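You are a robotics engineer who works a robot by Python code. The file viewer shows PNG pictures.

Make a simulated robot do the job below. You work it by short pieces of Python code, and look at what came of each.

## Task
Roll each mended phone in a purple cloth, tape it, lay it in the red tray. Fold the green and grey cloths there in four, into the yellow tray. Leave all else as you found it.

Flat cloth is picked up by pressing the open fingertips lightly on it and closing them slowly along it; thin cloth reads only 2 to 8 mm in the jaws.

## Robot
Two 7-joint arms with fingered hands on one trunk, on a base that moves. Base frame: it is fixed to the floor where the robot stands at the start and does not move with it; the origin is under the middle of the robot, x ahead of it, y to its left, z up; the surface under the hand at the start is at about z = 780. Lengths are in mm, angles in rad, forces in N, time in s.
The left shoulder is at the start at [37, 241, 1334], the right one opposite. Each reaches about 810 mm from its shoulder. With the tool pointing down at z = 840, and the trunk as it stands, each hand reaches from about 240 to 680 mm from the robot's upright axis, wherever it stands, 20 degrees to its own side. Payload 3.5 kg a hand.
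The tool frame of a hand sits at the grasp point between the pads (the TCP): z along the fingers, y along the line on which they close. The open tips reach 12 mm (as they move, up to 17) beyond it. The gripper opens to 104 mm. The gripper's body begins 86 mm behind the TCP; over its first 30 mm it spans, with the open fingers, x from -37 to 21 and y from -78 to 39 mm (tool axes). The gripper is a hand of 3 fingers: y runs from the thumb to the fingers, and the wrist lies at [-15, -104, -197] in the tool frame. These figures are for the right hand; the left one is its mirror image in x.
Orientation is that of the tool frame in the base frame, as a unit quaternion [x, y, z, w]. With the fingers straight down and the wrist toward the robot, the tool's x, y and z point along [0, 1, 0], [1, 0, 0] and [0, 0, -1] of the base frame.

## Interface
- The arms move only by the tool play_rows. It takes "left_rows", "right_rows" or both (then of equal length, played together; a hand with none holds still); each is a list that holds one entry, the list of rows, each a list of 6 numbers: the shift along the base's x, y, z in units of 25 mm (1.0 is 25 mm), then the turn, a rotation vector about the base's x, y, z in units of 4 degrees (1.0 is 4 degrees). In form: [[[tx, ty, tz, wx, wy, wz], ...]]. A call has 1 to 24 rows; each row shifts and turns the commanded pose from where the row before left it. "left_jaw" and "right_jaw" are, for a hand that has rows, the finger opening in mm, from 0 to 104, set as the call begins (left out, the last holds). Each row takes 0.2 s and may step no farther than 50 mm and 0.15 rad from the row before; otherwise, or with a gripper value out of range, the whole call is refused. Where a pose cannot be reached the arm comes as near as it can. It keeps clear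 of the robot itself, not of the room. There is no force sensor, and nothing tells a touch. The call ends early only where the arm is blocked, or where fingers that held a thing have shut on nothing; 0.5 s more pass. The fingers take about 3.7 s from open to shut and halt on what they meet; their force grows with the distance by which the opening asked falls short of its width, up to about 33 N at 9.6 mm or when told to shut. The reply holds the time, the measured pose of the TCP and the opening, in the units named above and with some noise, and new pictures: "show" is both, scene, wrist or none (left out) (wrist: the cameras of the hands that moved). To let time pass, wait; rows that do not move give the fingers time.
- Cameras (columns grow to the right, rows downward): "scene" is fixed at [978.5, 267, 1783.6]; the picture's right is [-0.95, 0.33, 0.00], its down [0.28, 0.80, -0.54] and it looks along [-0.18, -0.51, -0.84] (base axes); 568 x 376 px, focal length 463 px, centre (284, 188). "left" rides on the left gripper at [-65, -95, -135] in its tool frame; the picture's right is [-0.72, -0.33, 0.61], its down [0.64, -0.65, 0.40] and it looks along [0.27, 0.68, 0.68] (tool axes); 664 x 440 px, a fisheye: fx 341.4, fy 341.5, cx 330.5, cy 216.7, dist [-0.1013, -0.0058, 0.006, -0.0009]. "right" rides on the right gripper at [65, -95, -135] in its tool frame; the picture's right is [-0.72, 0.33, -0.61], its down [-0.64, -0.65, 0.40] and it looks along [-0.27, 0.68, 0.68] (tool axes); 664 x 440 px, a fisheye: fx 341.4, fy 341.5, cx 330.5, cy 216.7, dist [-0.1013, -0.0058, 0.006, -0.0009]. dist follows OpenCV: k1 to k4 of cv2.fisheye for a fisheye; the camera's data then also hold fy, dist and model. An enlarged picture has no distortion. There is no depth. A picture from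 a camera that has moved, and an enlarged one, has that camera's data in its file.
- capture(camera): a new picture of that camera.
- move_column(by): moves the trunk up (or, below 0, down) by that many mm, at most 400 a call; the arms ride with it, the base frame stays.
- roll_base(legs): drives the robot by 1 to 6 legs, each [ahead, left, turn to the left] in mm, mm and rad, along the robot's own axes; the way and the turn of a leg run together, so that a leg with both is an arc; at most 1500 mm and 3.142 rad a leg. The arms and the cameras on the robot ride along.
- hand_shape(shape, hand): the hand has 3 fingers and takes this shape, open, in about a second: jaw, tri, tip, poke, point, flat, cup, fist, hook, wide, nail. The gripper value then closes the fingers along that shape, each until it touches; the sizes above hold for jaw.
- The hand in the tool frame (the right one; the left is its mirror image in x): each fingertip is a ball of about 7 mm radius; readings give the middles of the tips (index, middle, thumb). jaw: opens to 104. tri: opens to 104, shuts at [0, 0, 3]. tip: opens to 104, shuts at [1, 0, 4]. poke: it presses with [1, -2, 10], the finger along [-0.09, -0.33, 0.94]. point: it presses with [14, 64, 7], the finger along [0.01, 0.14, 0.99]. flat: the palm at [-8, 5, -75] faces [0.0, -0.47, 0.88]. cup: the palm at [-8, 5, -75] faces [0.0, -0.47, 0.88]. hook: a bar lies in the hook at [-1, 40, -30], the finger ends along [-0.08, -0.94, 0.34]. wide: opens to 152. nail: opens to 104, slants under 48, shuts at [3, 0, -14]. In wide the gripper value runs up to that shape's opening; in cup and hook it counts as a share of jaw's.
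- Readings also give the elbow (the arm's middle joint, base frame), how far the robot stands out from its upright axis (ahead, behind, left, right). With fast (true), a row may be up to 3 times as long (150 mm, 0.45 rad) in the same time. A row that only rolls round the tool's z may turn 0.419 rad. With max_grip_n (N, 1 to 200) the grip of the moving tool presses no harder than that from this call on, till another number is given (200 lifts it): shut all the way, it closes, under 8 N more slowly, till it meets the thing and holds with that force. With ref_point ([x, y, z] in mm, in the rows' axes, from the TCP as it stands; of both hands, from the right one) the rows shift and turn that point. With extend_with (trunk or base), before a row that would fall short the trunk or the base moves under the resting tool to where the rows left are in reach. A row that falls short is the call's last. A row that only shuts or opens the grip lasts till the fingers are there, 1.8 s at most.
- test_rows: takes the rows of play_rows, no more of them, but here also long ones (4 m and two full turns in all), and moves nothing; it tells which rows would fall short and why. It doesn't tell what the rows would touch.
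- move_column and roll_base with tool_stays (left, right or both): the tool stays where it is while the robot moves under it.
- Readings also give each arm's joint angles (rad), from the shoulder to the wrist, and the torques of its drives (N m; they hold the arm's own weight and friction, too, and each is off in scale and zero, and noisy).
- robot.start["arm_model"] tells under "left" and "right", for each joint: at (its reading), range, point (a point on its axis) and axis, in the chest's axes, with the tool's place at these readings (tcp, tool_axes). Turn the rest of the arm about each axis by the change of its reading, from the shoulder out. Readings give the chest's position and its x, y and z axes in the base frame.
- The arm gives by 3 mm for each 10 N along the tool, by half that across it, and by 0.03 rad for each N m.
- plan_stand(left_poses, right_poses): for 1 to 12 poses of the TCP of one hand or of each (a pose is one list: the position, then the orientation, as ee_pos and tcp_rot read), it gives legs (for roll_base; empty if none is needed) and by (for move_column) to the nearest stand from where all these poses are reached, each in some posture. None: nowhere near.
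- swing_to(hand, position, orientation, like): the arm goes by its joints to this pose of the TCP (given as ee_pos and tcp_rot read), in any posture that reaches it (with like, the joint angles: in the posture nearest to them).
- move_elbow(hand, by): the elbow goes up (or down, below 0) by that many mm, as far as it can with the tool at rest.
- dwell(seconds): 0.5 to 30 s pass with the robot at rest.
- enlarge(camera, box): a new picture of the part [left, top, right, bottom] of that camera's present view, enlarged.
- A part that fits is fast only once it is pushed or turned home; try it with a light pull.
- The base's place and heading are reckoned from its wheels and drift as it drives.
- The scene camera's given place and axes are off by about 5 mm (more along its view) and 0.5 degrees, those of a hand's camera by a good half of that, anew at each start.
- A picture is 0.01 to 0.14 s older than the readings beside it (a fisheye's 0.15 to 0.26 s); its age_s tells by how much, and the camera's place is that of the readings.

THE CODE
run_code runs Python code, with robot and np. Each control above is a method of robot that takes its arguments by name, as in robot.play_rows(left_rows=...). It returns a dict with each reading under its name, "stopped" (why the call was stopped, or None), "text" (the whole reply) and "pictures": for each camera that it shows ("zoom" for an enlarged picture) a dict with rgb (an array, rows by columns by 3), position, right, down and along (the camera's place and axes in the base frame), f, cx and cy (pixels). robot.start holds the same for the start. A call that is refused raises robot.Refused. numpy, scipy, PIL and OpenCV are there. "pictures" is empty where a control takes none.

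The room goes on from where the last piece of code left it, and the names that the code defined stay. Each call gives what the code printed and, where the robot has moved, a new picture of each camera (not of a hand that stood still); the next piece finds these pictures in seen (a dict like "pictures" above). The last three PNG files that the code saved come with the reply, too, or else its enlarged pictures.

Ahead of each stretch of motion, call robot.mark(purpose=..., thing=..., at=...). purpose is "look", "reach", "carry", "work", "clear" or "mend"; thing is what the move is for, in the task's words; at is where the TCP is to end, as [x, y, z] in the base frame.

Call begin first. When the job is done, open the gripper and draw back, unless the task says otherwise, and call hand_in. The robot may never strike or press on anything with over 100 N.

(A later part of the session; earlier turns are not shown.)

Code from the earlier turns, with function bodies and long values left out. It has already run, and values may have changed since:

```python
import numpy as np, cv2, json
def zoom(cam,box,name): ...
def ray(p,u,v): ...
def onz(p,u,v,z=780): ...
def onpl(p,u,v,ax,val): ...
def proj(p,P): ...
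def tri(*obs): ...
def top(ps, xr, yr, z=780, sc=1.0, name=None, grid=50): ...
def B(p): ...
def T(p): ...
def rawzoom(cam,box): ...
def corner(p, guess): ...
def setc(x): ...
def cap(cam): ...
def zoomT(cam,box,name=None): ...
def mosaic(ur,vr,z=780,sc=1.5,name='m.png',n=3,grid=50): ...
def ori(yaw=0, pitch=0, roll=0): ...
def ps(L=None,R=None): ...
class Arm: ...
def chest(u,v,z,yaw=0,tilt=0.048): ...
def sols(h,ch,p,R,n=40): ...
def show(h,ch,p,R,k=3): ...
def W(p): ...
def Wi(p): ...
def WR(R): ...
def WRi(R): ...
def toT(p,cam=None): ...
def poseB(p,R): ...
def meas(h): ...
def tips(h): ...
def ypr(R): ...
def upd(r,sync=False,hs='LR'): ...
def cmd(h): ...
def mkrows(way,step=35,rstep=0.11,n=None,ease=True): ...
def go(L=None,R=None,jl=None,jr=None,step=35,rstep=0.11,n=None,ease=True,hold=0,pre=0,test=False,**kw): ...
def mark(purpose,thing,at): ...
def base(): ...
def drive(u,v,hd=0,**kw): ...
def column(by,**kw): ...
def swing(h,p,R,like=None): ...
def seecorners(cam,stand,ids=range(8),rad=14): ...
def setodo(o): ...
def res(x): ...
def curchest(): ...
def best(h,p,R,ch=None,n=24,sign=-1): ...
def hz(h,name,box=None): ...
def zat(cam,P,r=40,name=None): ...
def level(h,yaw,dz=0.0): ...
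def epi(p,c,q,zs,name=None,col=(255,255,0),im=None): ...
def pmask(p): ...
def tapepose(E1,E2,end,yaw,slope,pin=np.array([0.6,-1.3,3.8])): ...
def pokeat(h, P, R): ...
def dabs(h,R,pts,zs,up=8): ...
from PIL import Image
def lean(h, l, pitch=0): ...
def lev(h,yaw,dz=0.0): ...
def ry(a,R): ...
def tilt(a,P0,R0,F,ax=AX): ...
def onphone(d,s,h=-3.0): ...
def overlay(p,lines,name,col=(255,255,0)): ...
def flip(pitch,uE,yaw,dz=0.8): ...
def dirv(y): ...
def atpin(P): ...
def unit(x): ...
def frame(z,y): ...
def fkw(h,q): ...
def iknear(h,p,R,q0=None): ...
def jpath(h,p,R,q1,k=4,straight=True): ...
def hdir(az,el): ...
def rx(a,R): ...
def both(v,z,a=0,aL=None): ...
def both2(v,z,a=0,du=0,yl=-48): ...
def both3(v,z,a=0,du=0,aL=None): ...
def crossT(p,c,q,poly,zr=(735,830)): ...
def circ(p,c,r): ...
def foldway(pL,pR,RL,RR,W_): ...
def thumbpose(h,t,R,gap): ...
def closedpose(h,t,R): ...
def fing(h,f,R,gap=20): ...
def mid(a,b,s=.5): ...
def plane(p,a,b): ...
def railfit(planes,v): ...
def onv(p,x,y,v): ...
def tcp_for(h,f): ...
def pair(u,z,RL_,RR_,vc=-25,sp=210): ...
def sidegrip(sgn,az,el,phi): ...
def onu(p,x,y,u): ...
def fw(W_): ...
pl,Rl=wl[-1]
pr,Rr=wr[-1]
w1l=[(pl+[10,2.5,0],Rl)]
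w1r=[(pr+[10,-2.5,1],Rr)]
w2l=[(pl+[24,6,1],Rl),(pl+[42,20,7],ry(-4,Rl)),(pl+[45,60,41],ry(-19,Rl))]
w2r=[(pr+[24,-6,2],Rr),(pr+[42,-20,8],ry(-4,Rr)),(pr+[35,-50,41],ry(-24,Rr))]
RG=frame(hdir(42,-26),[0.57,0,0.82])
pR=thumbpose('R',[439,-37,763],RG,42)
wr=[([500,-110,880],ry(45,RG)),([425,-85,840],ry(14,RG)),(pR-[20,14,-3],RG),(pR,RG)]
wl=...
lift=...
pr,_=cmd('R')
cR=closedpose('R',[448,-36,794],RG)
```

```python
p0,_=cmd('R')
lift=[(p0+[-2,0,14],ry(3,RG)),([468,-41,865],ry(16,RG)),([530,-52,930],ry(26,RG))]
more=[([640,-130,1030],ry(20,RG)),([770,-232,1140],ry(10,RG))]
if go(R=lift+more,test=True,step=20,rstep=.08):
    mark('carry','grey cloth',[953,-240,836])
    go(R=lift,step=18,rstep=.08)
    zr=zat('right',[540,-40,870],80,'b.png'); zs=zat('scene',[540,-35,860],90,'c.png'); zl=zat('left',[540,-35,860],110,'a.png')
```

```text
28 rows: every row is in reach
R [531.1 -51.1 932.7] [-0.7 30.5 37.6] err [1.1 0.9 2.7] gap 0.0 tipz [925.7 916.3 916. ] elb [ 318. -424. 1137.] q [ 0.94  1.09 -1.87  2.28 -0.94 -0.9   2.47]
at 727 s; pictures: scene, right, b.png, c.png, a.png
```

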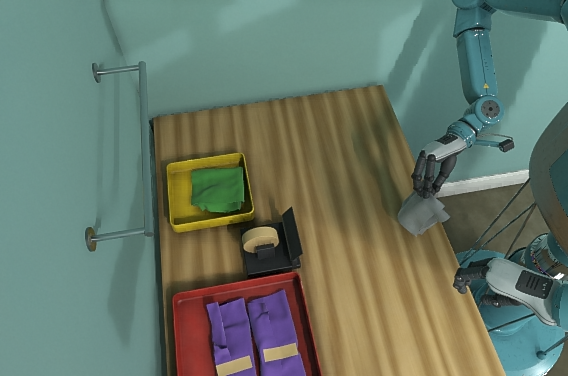

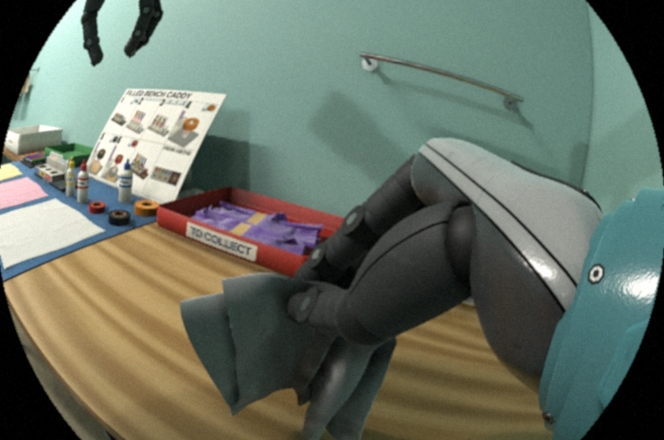

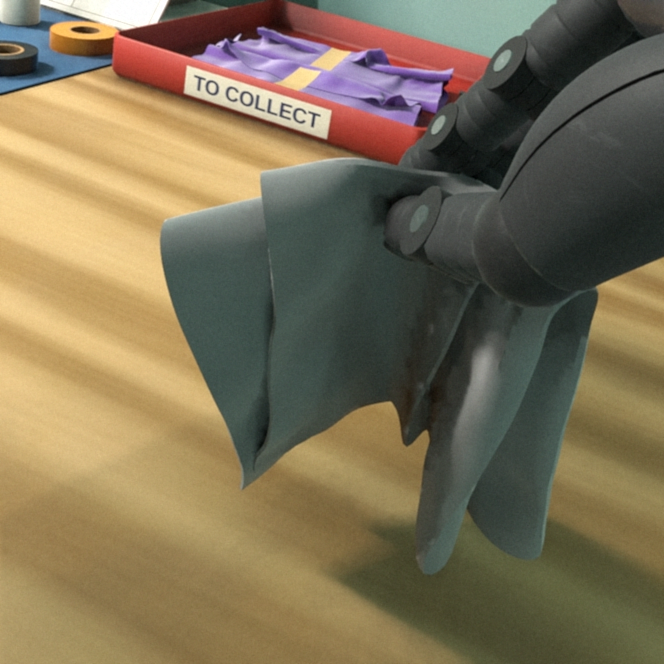

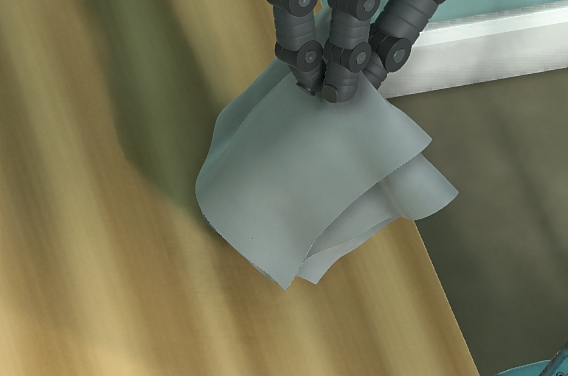

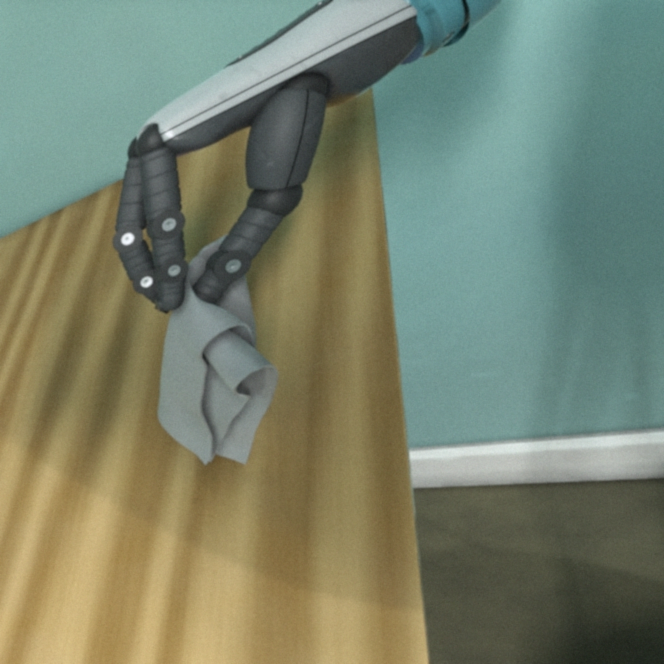

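```python
go(R=more,step=28)
drive(262,72,0)
column(-170)
zs=zat('scene',[930,-230,870],125,'c.png'); zl=zat('left',[880,-225,910],85,'a.png'); zr=zoomT('right',[160,220,420,440],'b.png')
```

```text
R [ 770.6 -231.8 1141.8] [-1.2 46.2 38.1] err [0.6 0.2 1.8] gap 0.0 tipz [1134.3 1126.4 1122. ] elb [ 320. -423. 1135.] q [ 0.75  1.05 -0.57  1.62 -1.13  0.23  2.75]
L [ 691.8  212.2 1061.6] [-45.1  15.1  -0.1] err [0. 0. 0.] gap 24.3 tipz [1055.6 1055.7 1046.6] elb [ 476.  547. 1358.] q [ 2.38  0.94 -2.52  2.34  0.62 -0.37  1.25]
R [ 887.9 -229.5 1141.8] [-1.2 46.3 38.2] err [0. 0. 0.] gap 0.0 tipz [1134.3 1126.4 1122. ] elb [ 437. -422. 1135.] q [ 0.75  1.05 -0.58  1.62 -1.13  0.23  2.75]
base [262.673  71.517   0.001] chest [ 298.   71. 1252.] [0.9859, -0.1391, -0.0932]
L [697.4 212.2 878.3] [-44.8  13.5  -1.5] err [0. 0. 0.] gap 24.3 tipz [871.9 871.6 863.9] elb [ 502.  587. 1087.] q [ 1.97  1.22 -1.88  2.51  0.88 -0.7   0.82]
R [ 887.2 -229.7  972.9] [-1.2 46.2 38.1] err [0. 0. 0.] gap 0.0 tipz [965.4 957.5 953.1] elb [ 444. -455. 1006.] q [ 0.8   1.3  -0.65  1.87 -0.2   0.04  1.98]
chest [ 354.   71. 1082.] [0.9592, -0.1354, -0.2481] [-177.0, 577.0]
at 737 s; pictures: scene, right, left, c.png, a.png, b.png
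```

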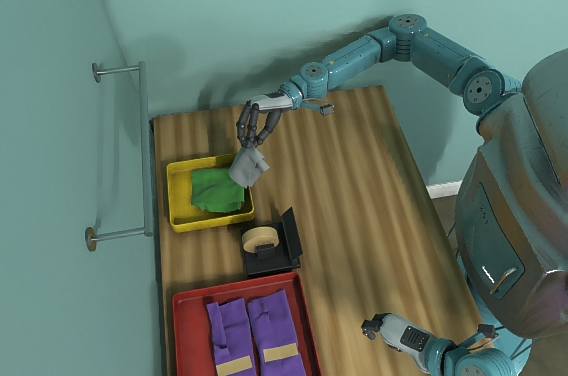

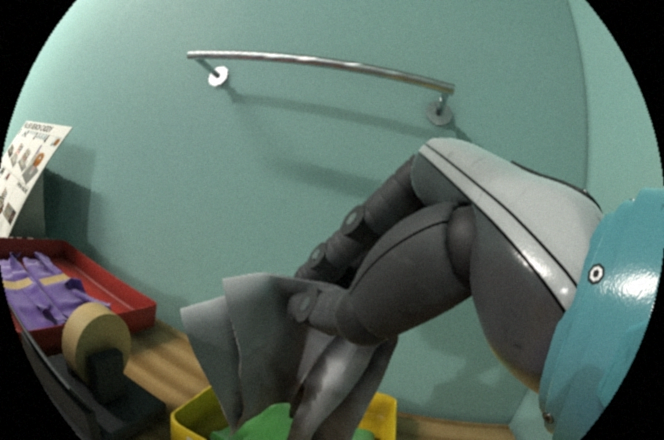

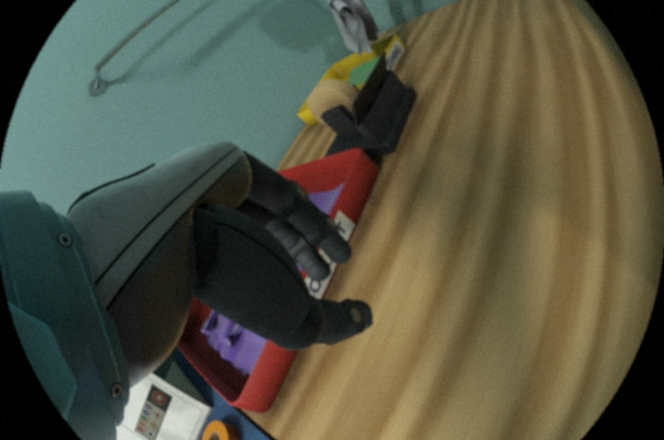

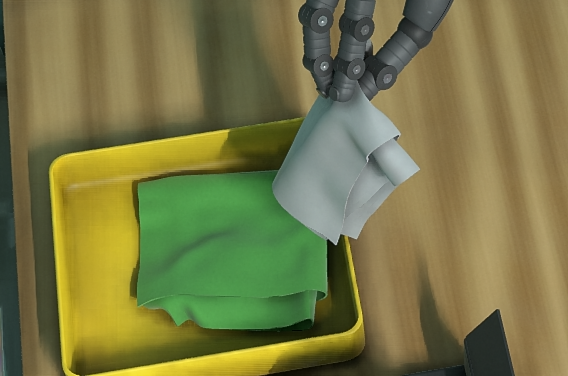

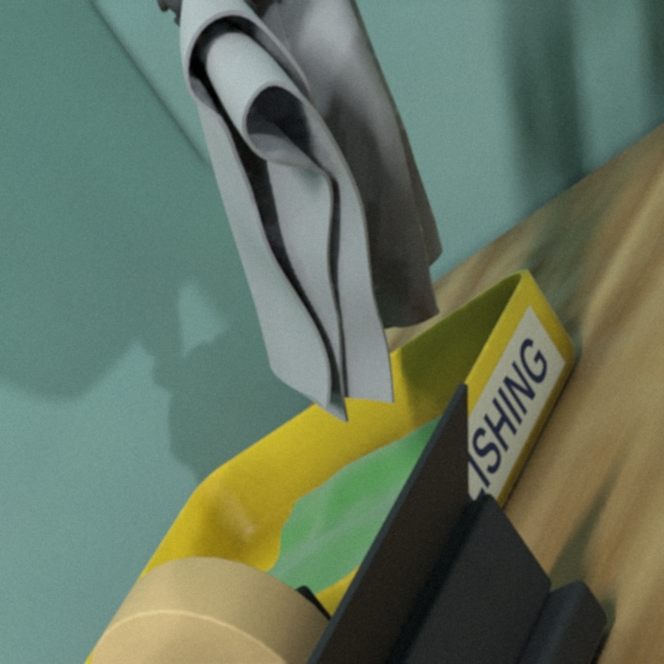

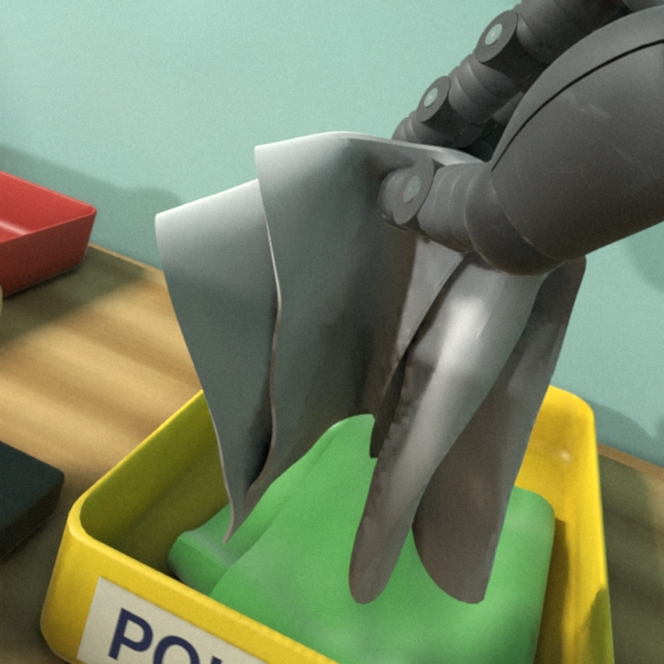

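```python
p,_=meas('R')
for nm,o in [('L2 corner',[(zs,357,239),(zl,393,402),(zr,228,543)]),('L3 corner',[(zs,336,244),(zl,346,421)]),('fa',[(zl,441,255),(zr,362,603)]),('fb',[(zl,436,315),(zr,482,602)]),('fc',[(zl,436,315),(zr,362,603)]),('spine left',[(zs,420,171),(zr,156,215)])]:
    X,e=tri(*o); print(nm,(X-p).round(),e)
rim=[[895,-322,820],[1088,-322,820],[1088,-141,820],[895,-141,820],[895,-322,820]]
r_=cap('right'); overlay(r_,[rim],'b.png')
wr=[([985,-234,965],ry(4,RG)),([1052,-234,940],ry(0,RG)),([1050,-234,912],ry(0,RG)),([1016,-234,892],ry(0,RG)),([982,-235,868],ry(6,RG)),([958,-236,844],ry(20,RG)),([952,-236,836],ry(25,RG))]
go(R=wr,test=True,step=17)
```

```text
L2 corner [   2.   30. -131.] [1.9, 1.5, 1.5]
L3 corner [  16.   38. -124.] [1.5, 1.5]
fa [ -13.  -15. -113.] [1.4, 1.4]
fb [  24.  -48. -136.] [1.6, 1.6]
fc [   1.  -14. -128.] [0.4, 0.4]
spine left [-40.  54. -28.] [1.5, 1.5]
21 rows: every row is in reach
at 737 s; pictures: scene, b.png
```

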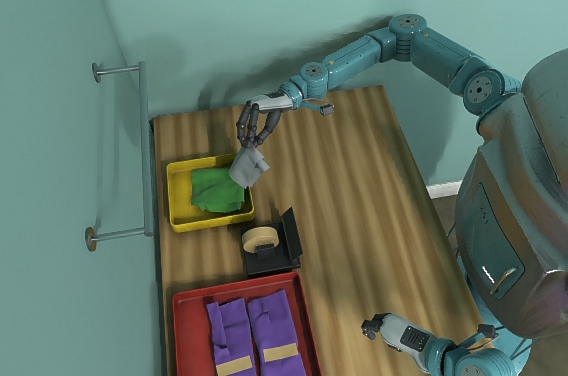

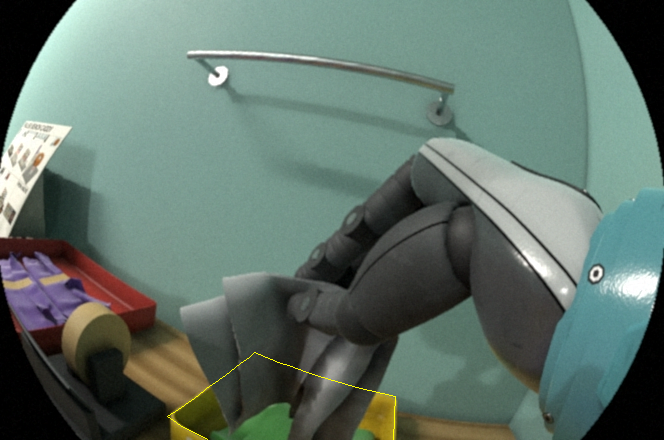

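```python
wr=[([985,-234,972],ry(4,RG)),([1057,-234,950],ry(0,RG)),([1055,-234,916],ry(0,RG)),([1022,-234,897],ry(0,RG)),([990,-235,872],ry(3,RG)),([964,-236,852],ry(12,RG)),([946,-237,840],ry(21,RG))]
if go(R=wr,test=True,step=17):
    mark('carry','grey cloth',wr[-1][0])
    go(R=wr[:2],step=22); go(R=wr[2:],step=13)
    zs=zat('scene',[985,-231,800],100,'c.png'); zr=zat('right',[990,-231,800],95,'b.png'); zl=zat('left',[985,-231,815],90,'a.png')
```

```text
22 rows: every row is in reach
R [1057.4 -233.6  949.7] [-1.2 56.  37.9] err [ 0.4  0.4 -0.3] gap 0.0 tipz [942.5 936.4 928.4] elb [ 596. -337.  960.] q [ 1.25  0.65 -0.75  0.84 -0.34  0.52  1.68]
R [ 946.3 -235.8  839.3] [-1.  35.3 37.6] err [ 0.3  1.2 -0.7] gap 0.0 tipz [832.6 824.1 821.5] elb [ 506. -417.  963.] q [ 1.03  1.04 -1.    1.4  -0.23  0.21  1.94]
at 744 s; pictures: scene, right, c.png, b.png, a.png
```

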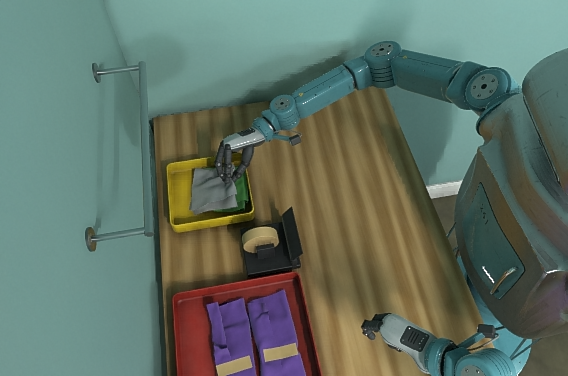

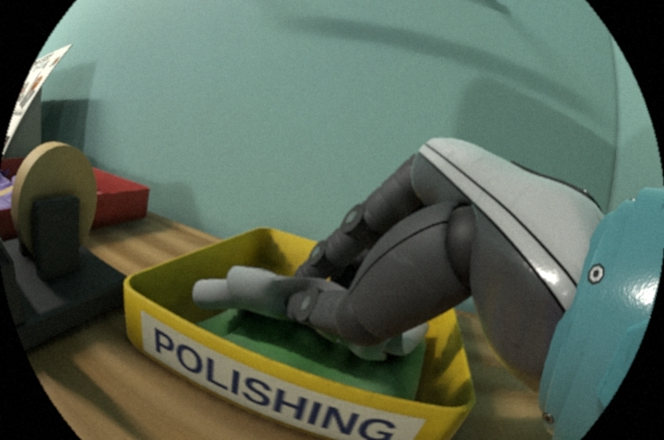

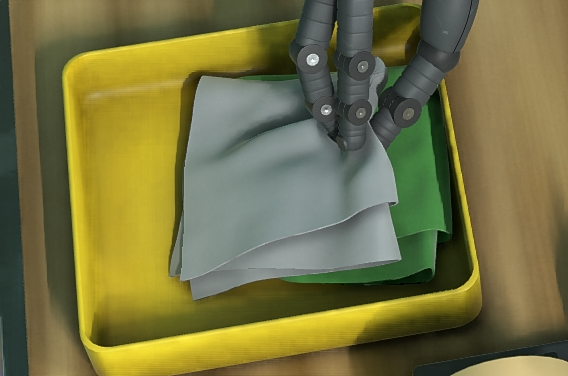

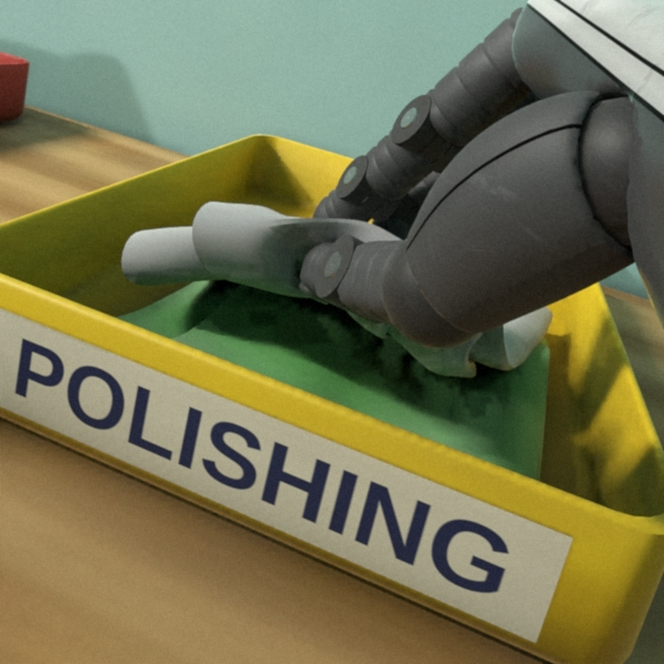

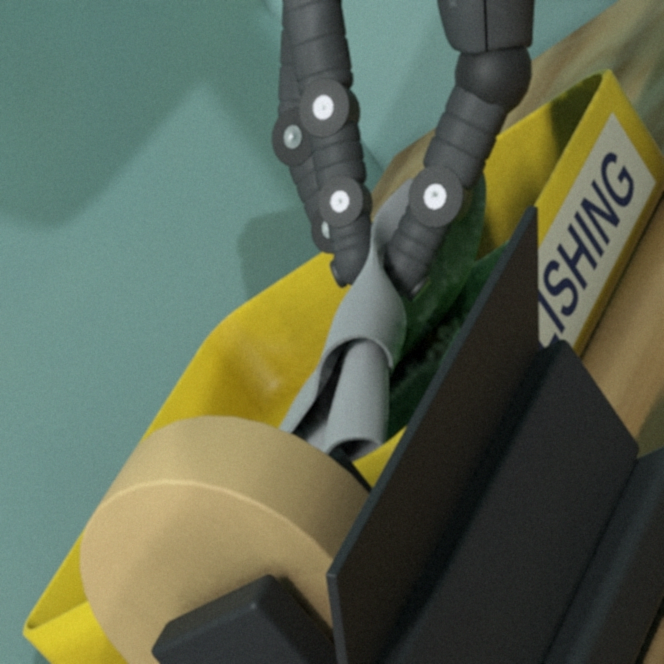

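```python
R2=ry(28,RG)
go(R=[([943,-237,836],R2)],n=2)
mark('clear','grey cloth',[880,-255,910])
go(R=[([933,-244,844],R2),([918,-256,866],R2),([890,-252,910],ry(15,RG))],jr=22,pre=4,step=13)
zs=zat('scene',[985,-231,800],100,'c.png'); zr=zat('right',[990,-231,800],95,'b.png'); ps_=mosaic((870,1110),(-350,-110),808,3,'m.png',grid=50)
```

```text
R [ 943.3 -236.1  835.6] [-0.8 28.2 37.7] err [ 0.3  0.9 -0.4] gap 0.0 tipz [829.1 820.  819.4] elb [ 518. -423.  996.] q [ 1.27  1.09 -1.31  1.41 -0.26  0.19  2.16]
R [ 889.7 -252.2  909.3] [-0.9 41.2 37.6] err [-0.3 -0.2 -0.7] gap 22.5 tipz [914.8 906.3 888. ] elb [ 444. -451.  991.] q [ 0.74  1.26 -0.67  1.74 -0.06  0.15  1.8 ]
at 749 s; pictures: scene, right, c.png, b.png, m.png
```

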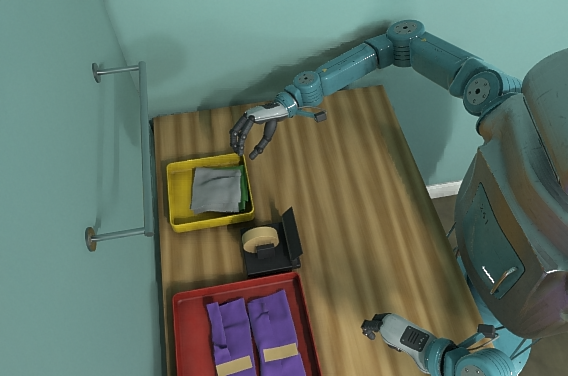

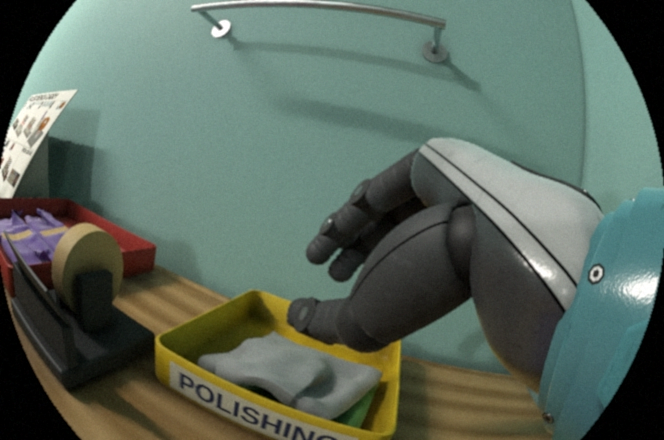

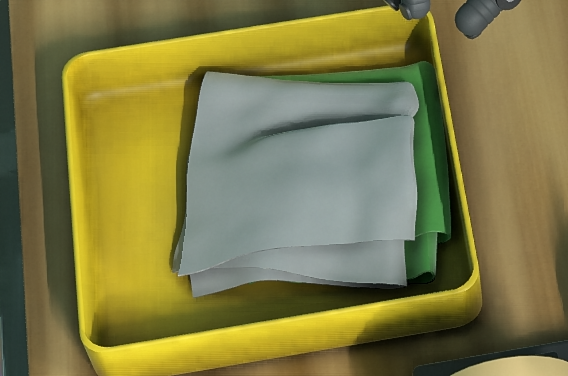

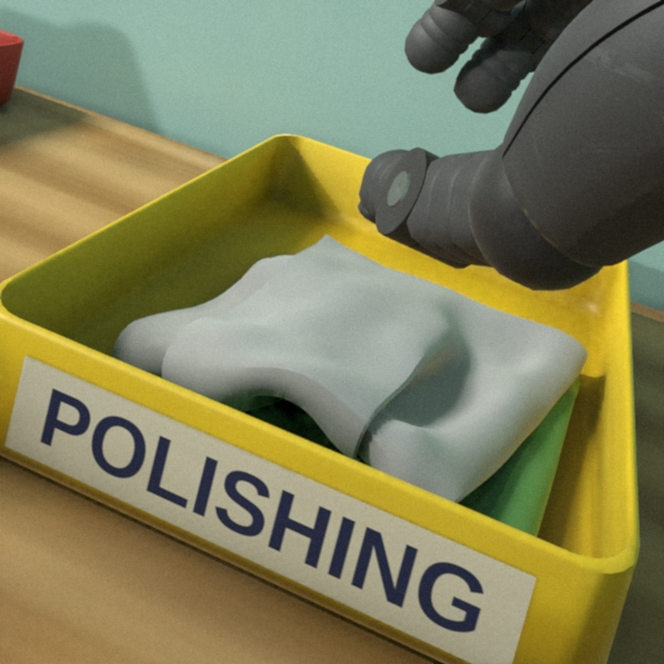

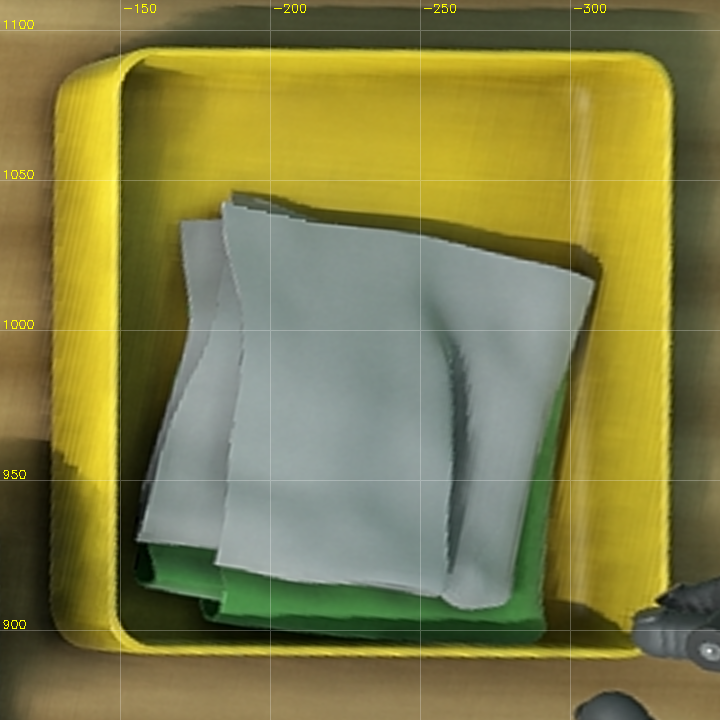

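```python
print('L4 corner',tri((zs,178,276),(zr,327,235)))
print('far right',tri((zs,206,72),(zr,587,352)))
print('spine outer left',tri((zs,415,237),(zr,168,345)))
print('spine inner left',tri((zs,406,284),(zr,117,345)))
print('pleat end',tri((zs,415,116),(zr,365,440)))
im=zr['rgb'].copy()
for c,col in [((413,185),(255,255,0)),((380,180),(255,0,0)),((260,150),(0,255,255)),((230,215),(0,255,0))]:
    im=epi(zs,c,zr,range(795,845,10),col=col,im=im)
Image.fromarray(im).save('b.png'); zl=zat('left',[975,-231,812],90,'a.png')
```

```text
L4 corner (array([1044.7, -192.2,  795.3]), [0.4, 0.4])
far right (array([1017.3, -313.4,  800.6]), [0.0, 0.0])
spine outer left (array([ 922.5, -185.4,  806.9]), [1.7, 1.7])
spine inner left (array([ 930.8, -165.3,  794.7]), [1.2, 1.2])
pleat end (array([ 910.4, -253.3,  813.7]), [0.1, 0.1])
at 749 s; pictures: b.png, a.png
```

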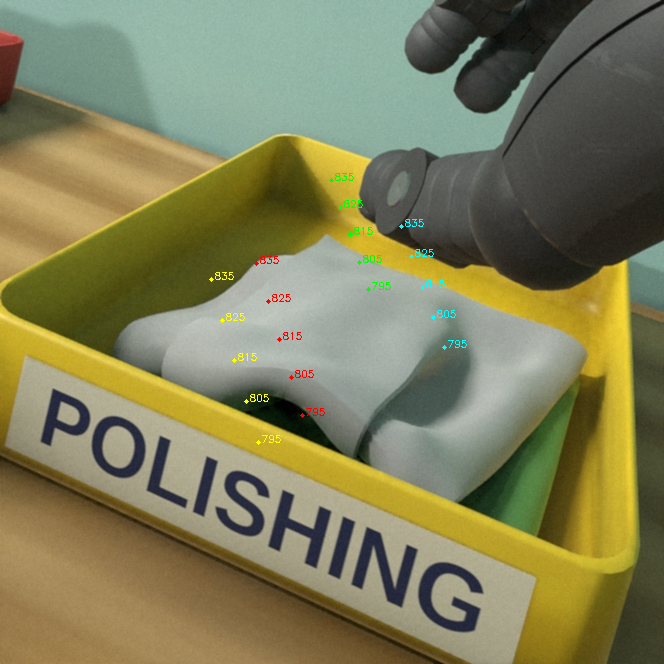

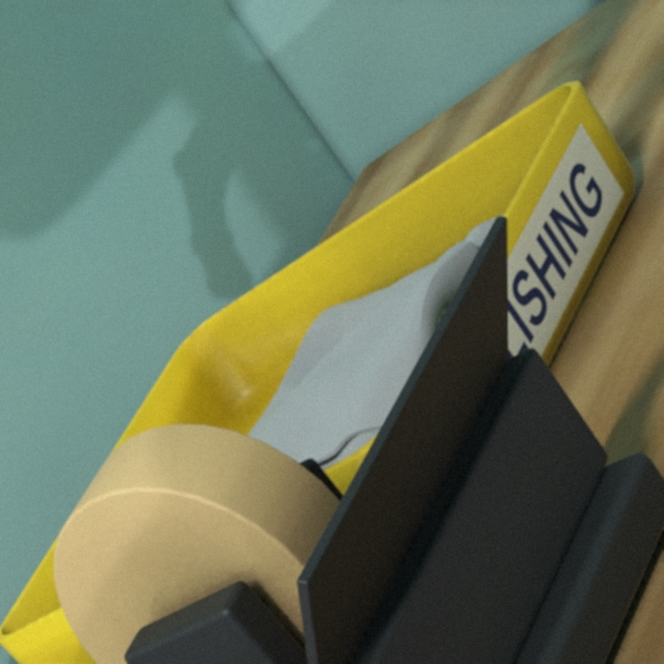

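```python
pl,Rl=cmd('L'); pr,Rr=cmd('R')
mark('clear','grey cloth',[770,-230,1110])
wl=[(pl+[15,0,30],Rl)]; wr=[(pr+[0,20,35],Rr)]
if go(L=wl,R=wr,test=True,n=6): go(L=wl,R=wr,jl=70,jr=70,n=6)
column(170)
drive(130,72,0)
ps_=mosaic((760,1130),(-370,380),800,1.6,'m.png',grid=0)
zs=zat('scene',[940,180,800],135,'c.png')
```

```text
6 rows: every row is in reach
L [711.5 212.2 908.1] [-44.8  13.5  -1.5] err [-1.  -0.  -0.2] gap 70.8 tipz [906.5 906.9 888.2] elb [ 505.  584. 1100.] q [ 2.05  1.2  -1.83  2.46  1.07 -0.71  0.73]
R [ 890.  -231.7  943.6] [-0.9 41.2 37.6] err [ 0.   0.3 -1.4] gap 69.3 tipz [964.7 956.6 906.6] elb [ 450. -456. 1016.] q [ 0.97  1.32 -0.88  1.83 -0.07  0.05  1.89]
L [ 712.1  211.8 1077. ] [-44.8  13.4  -1.7] err [0. 0. 0.] gap 70.8 tipz [1075.3 1075.6 1057.3] elb [ 477.  565. 1200.] q [ 1.29  1.08 -1.16  2.24  1.18 -0.91  0.43]
R [ 890.1 -231.4 1112.4] [-0.9 41.1 37.7] err [0. 0. 0.] gap 69.3 tipz [1133.5 1125.3 1075.4] elb [ 447. -438. 1197.] q [ 1.21  1.18 -1.28  1.58  0.27  0.12  1.6 ]
chest [ 299.   71. 1252.] [0.9858, -0.1391, -0.0938] [-347.0, 407.0]
L [ 580.4  212.3 1078.1] [-44.8  13.5  -1.6] err [0. 0. 0.] gap 70.8 tipz [1076.5 1076.8 1058.3] elb [ 346.  566. 1201.] q [ 1.29  1.08 -1.16  2.24  1.18 -0.91  0.43]
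R [ 758.3 -231.  1114.5] [-0.9 41.2 37.6] err [0. 0. 0.] gap 69.3 tipz [1135.6 1127.5 1077.5] elb [ 316. -438. 1197.] q [ 1.21  1.18 -1.28  1.58  0.27  0.12  1.6 ]
base [135.307  70.158  -0.001] chest [ 167.   72. 1252.] [0.9859, -0.1396, -0.0923]
at 755 s; pictures: scene, right, left, m.png, c.png
```

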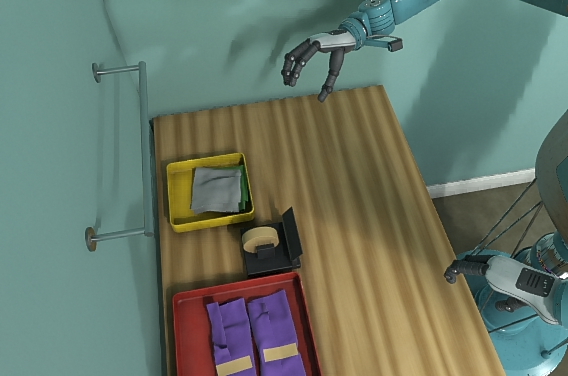

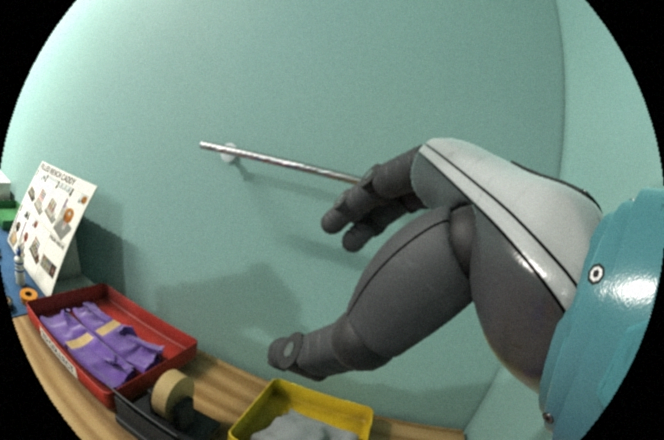

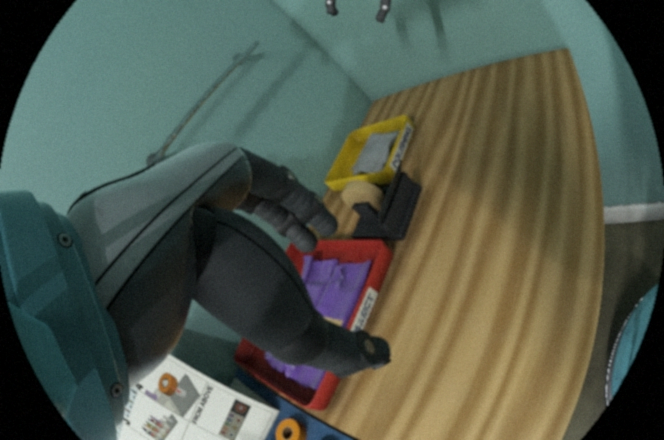

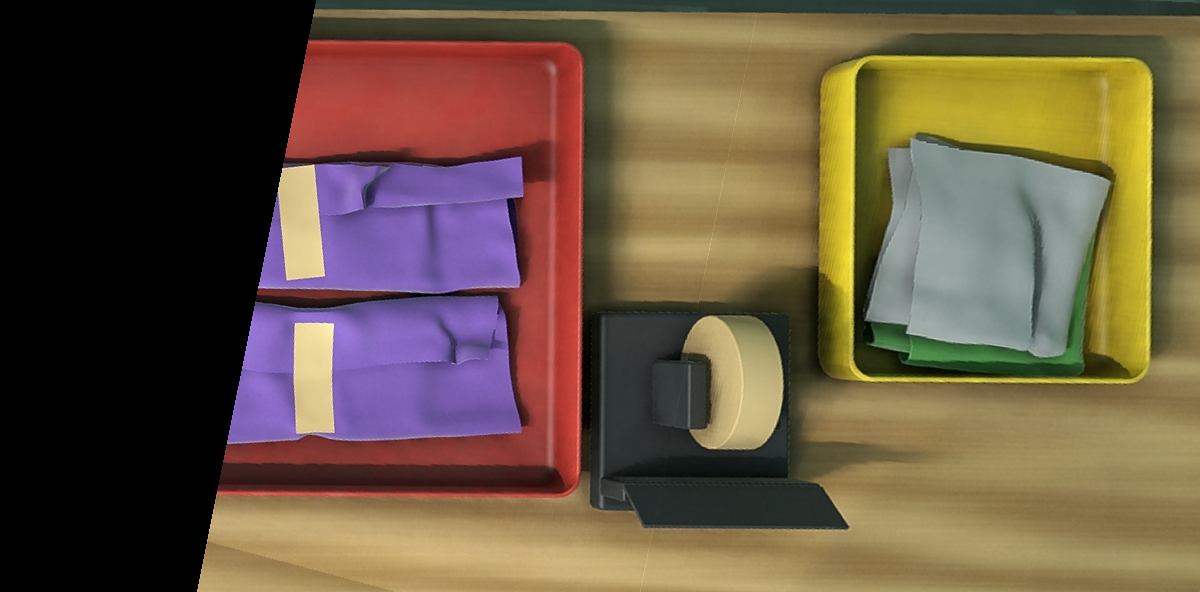

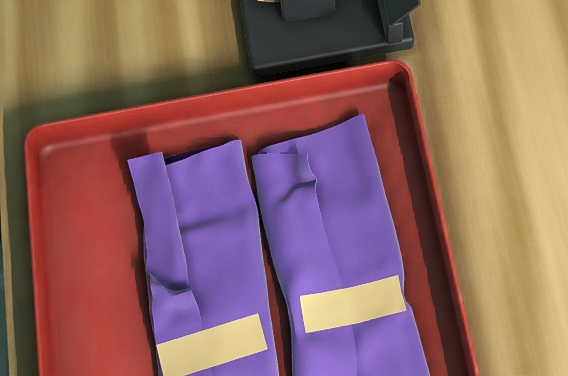

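```python
a=robot.start['pictures']['scene']['rgb']; b=cap('scene')['rgb']
Image.fromarray(np.hstack([a,b])).resize((1704,564),Image.LANCZOS).save('s.png')
zr=zat('right',[940,180,800],190,'b.png')
```

```text
at 755 s; pictures: s.png, b.png
```

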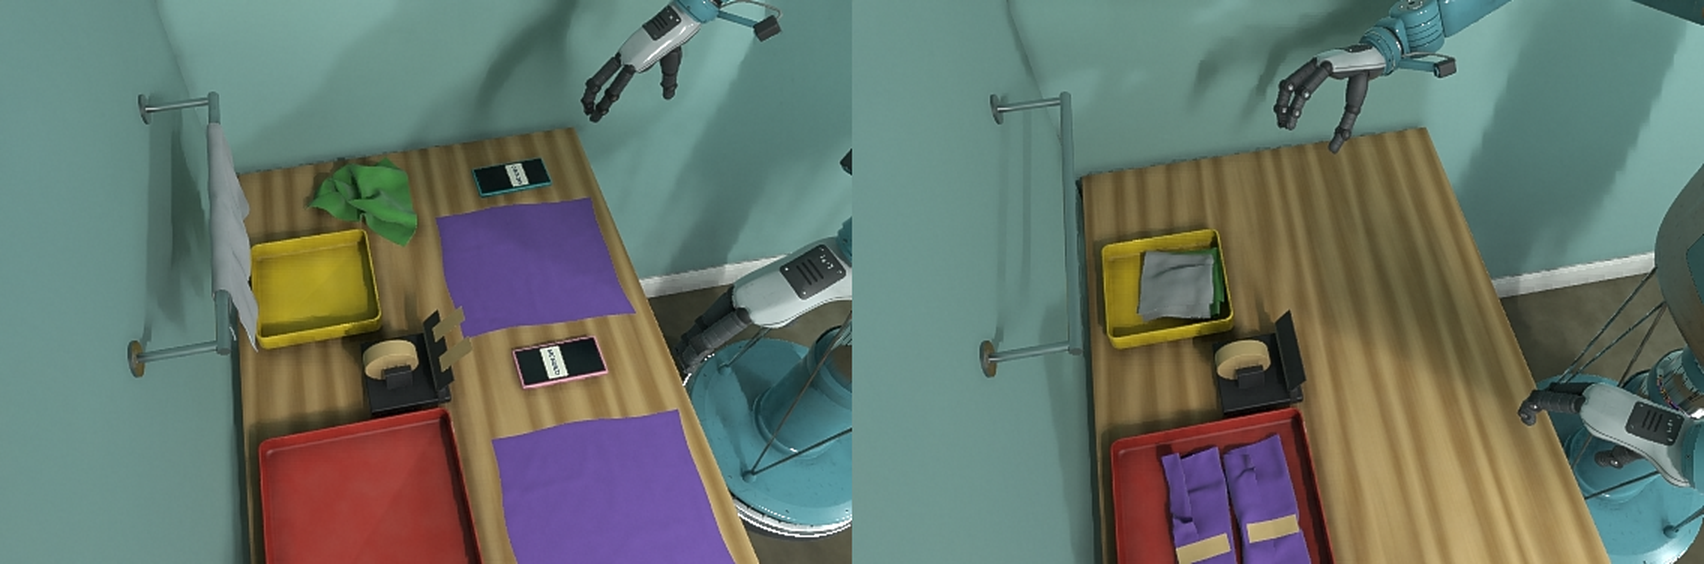

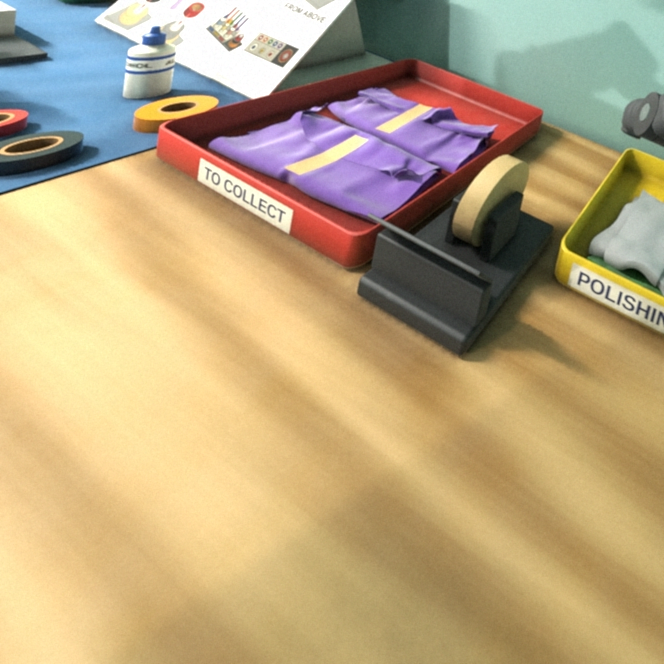

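Request:
hand_in()

```text
Handed in.
```

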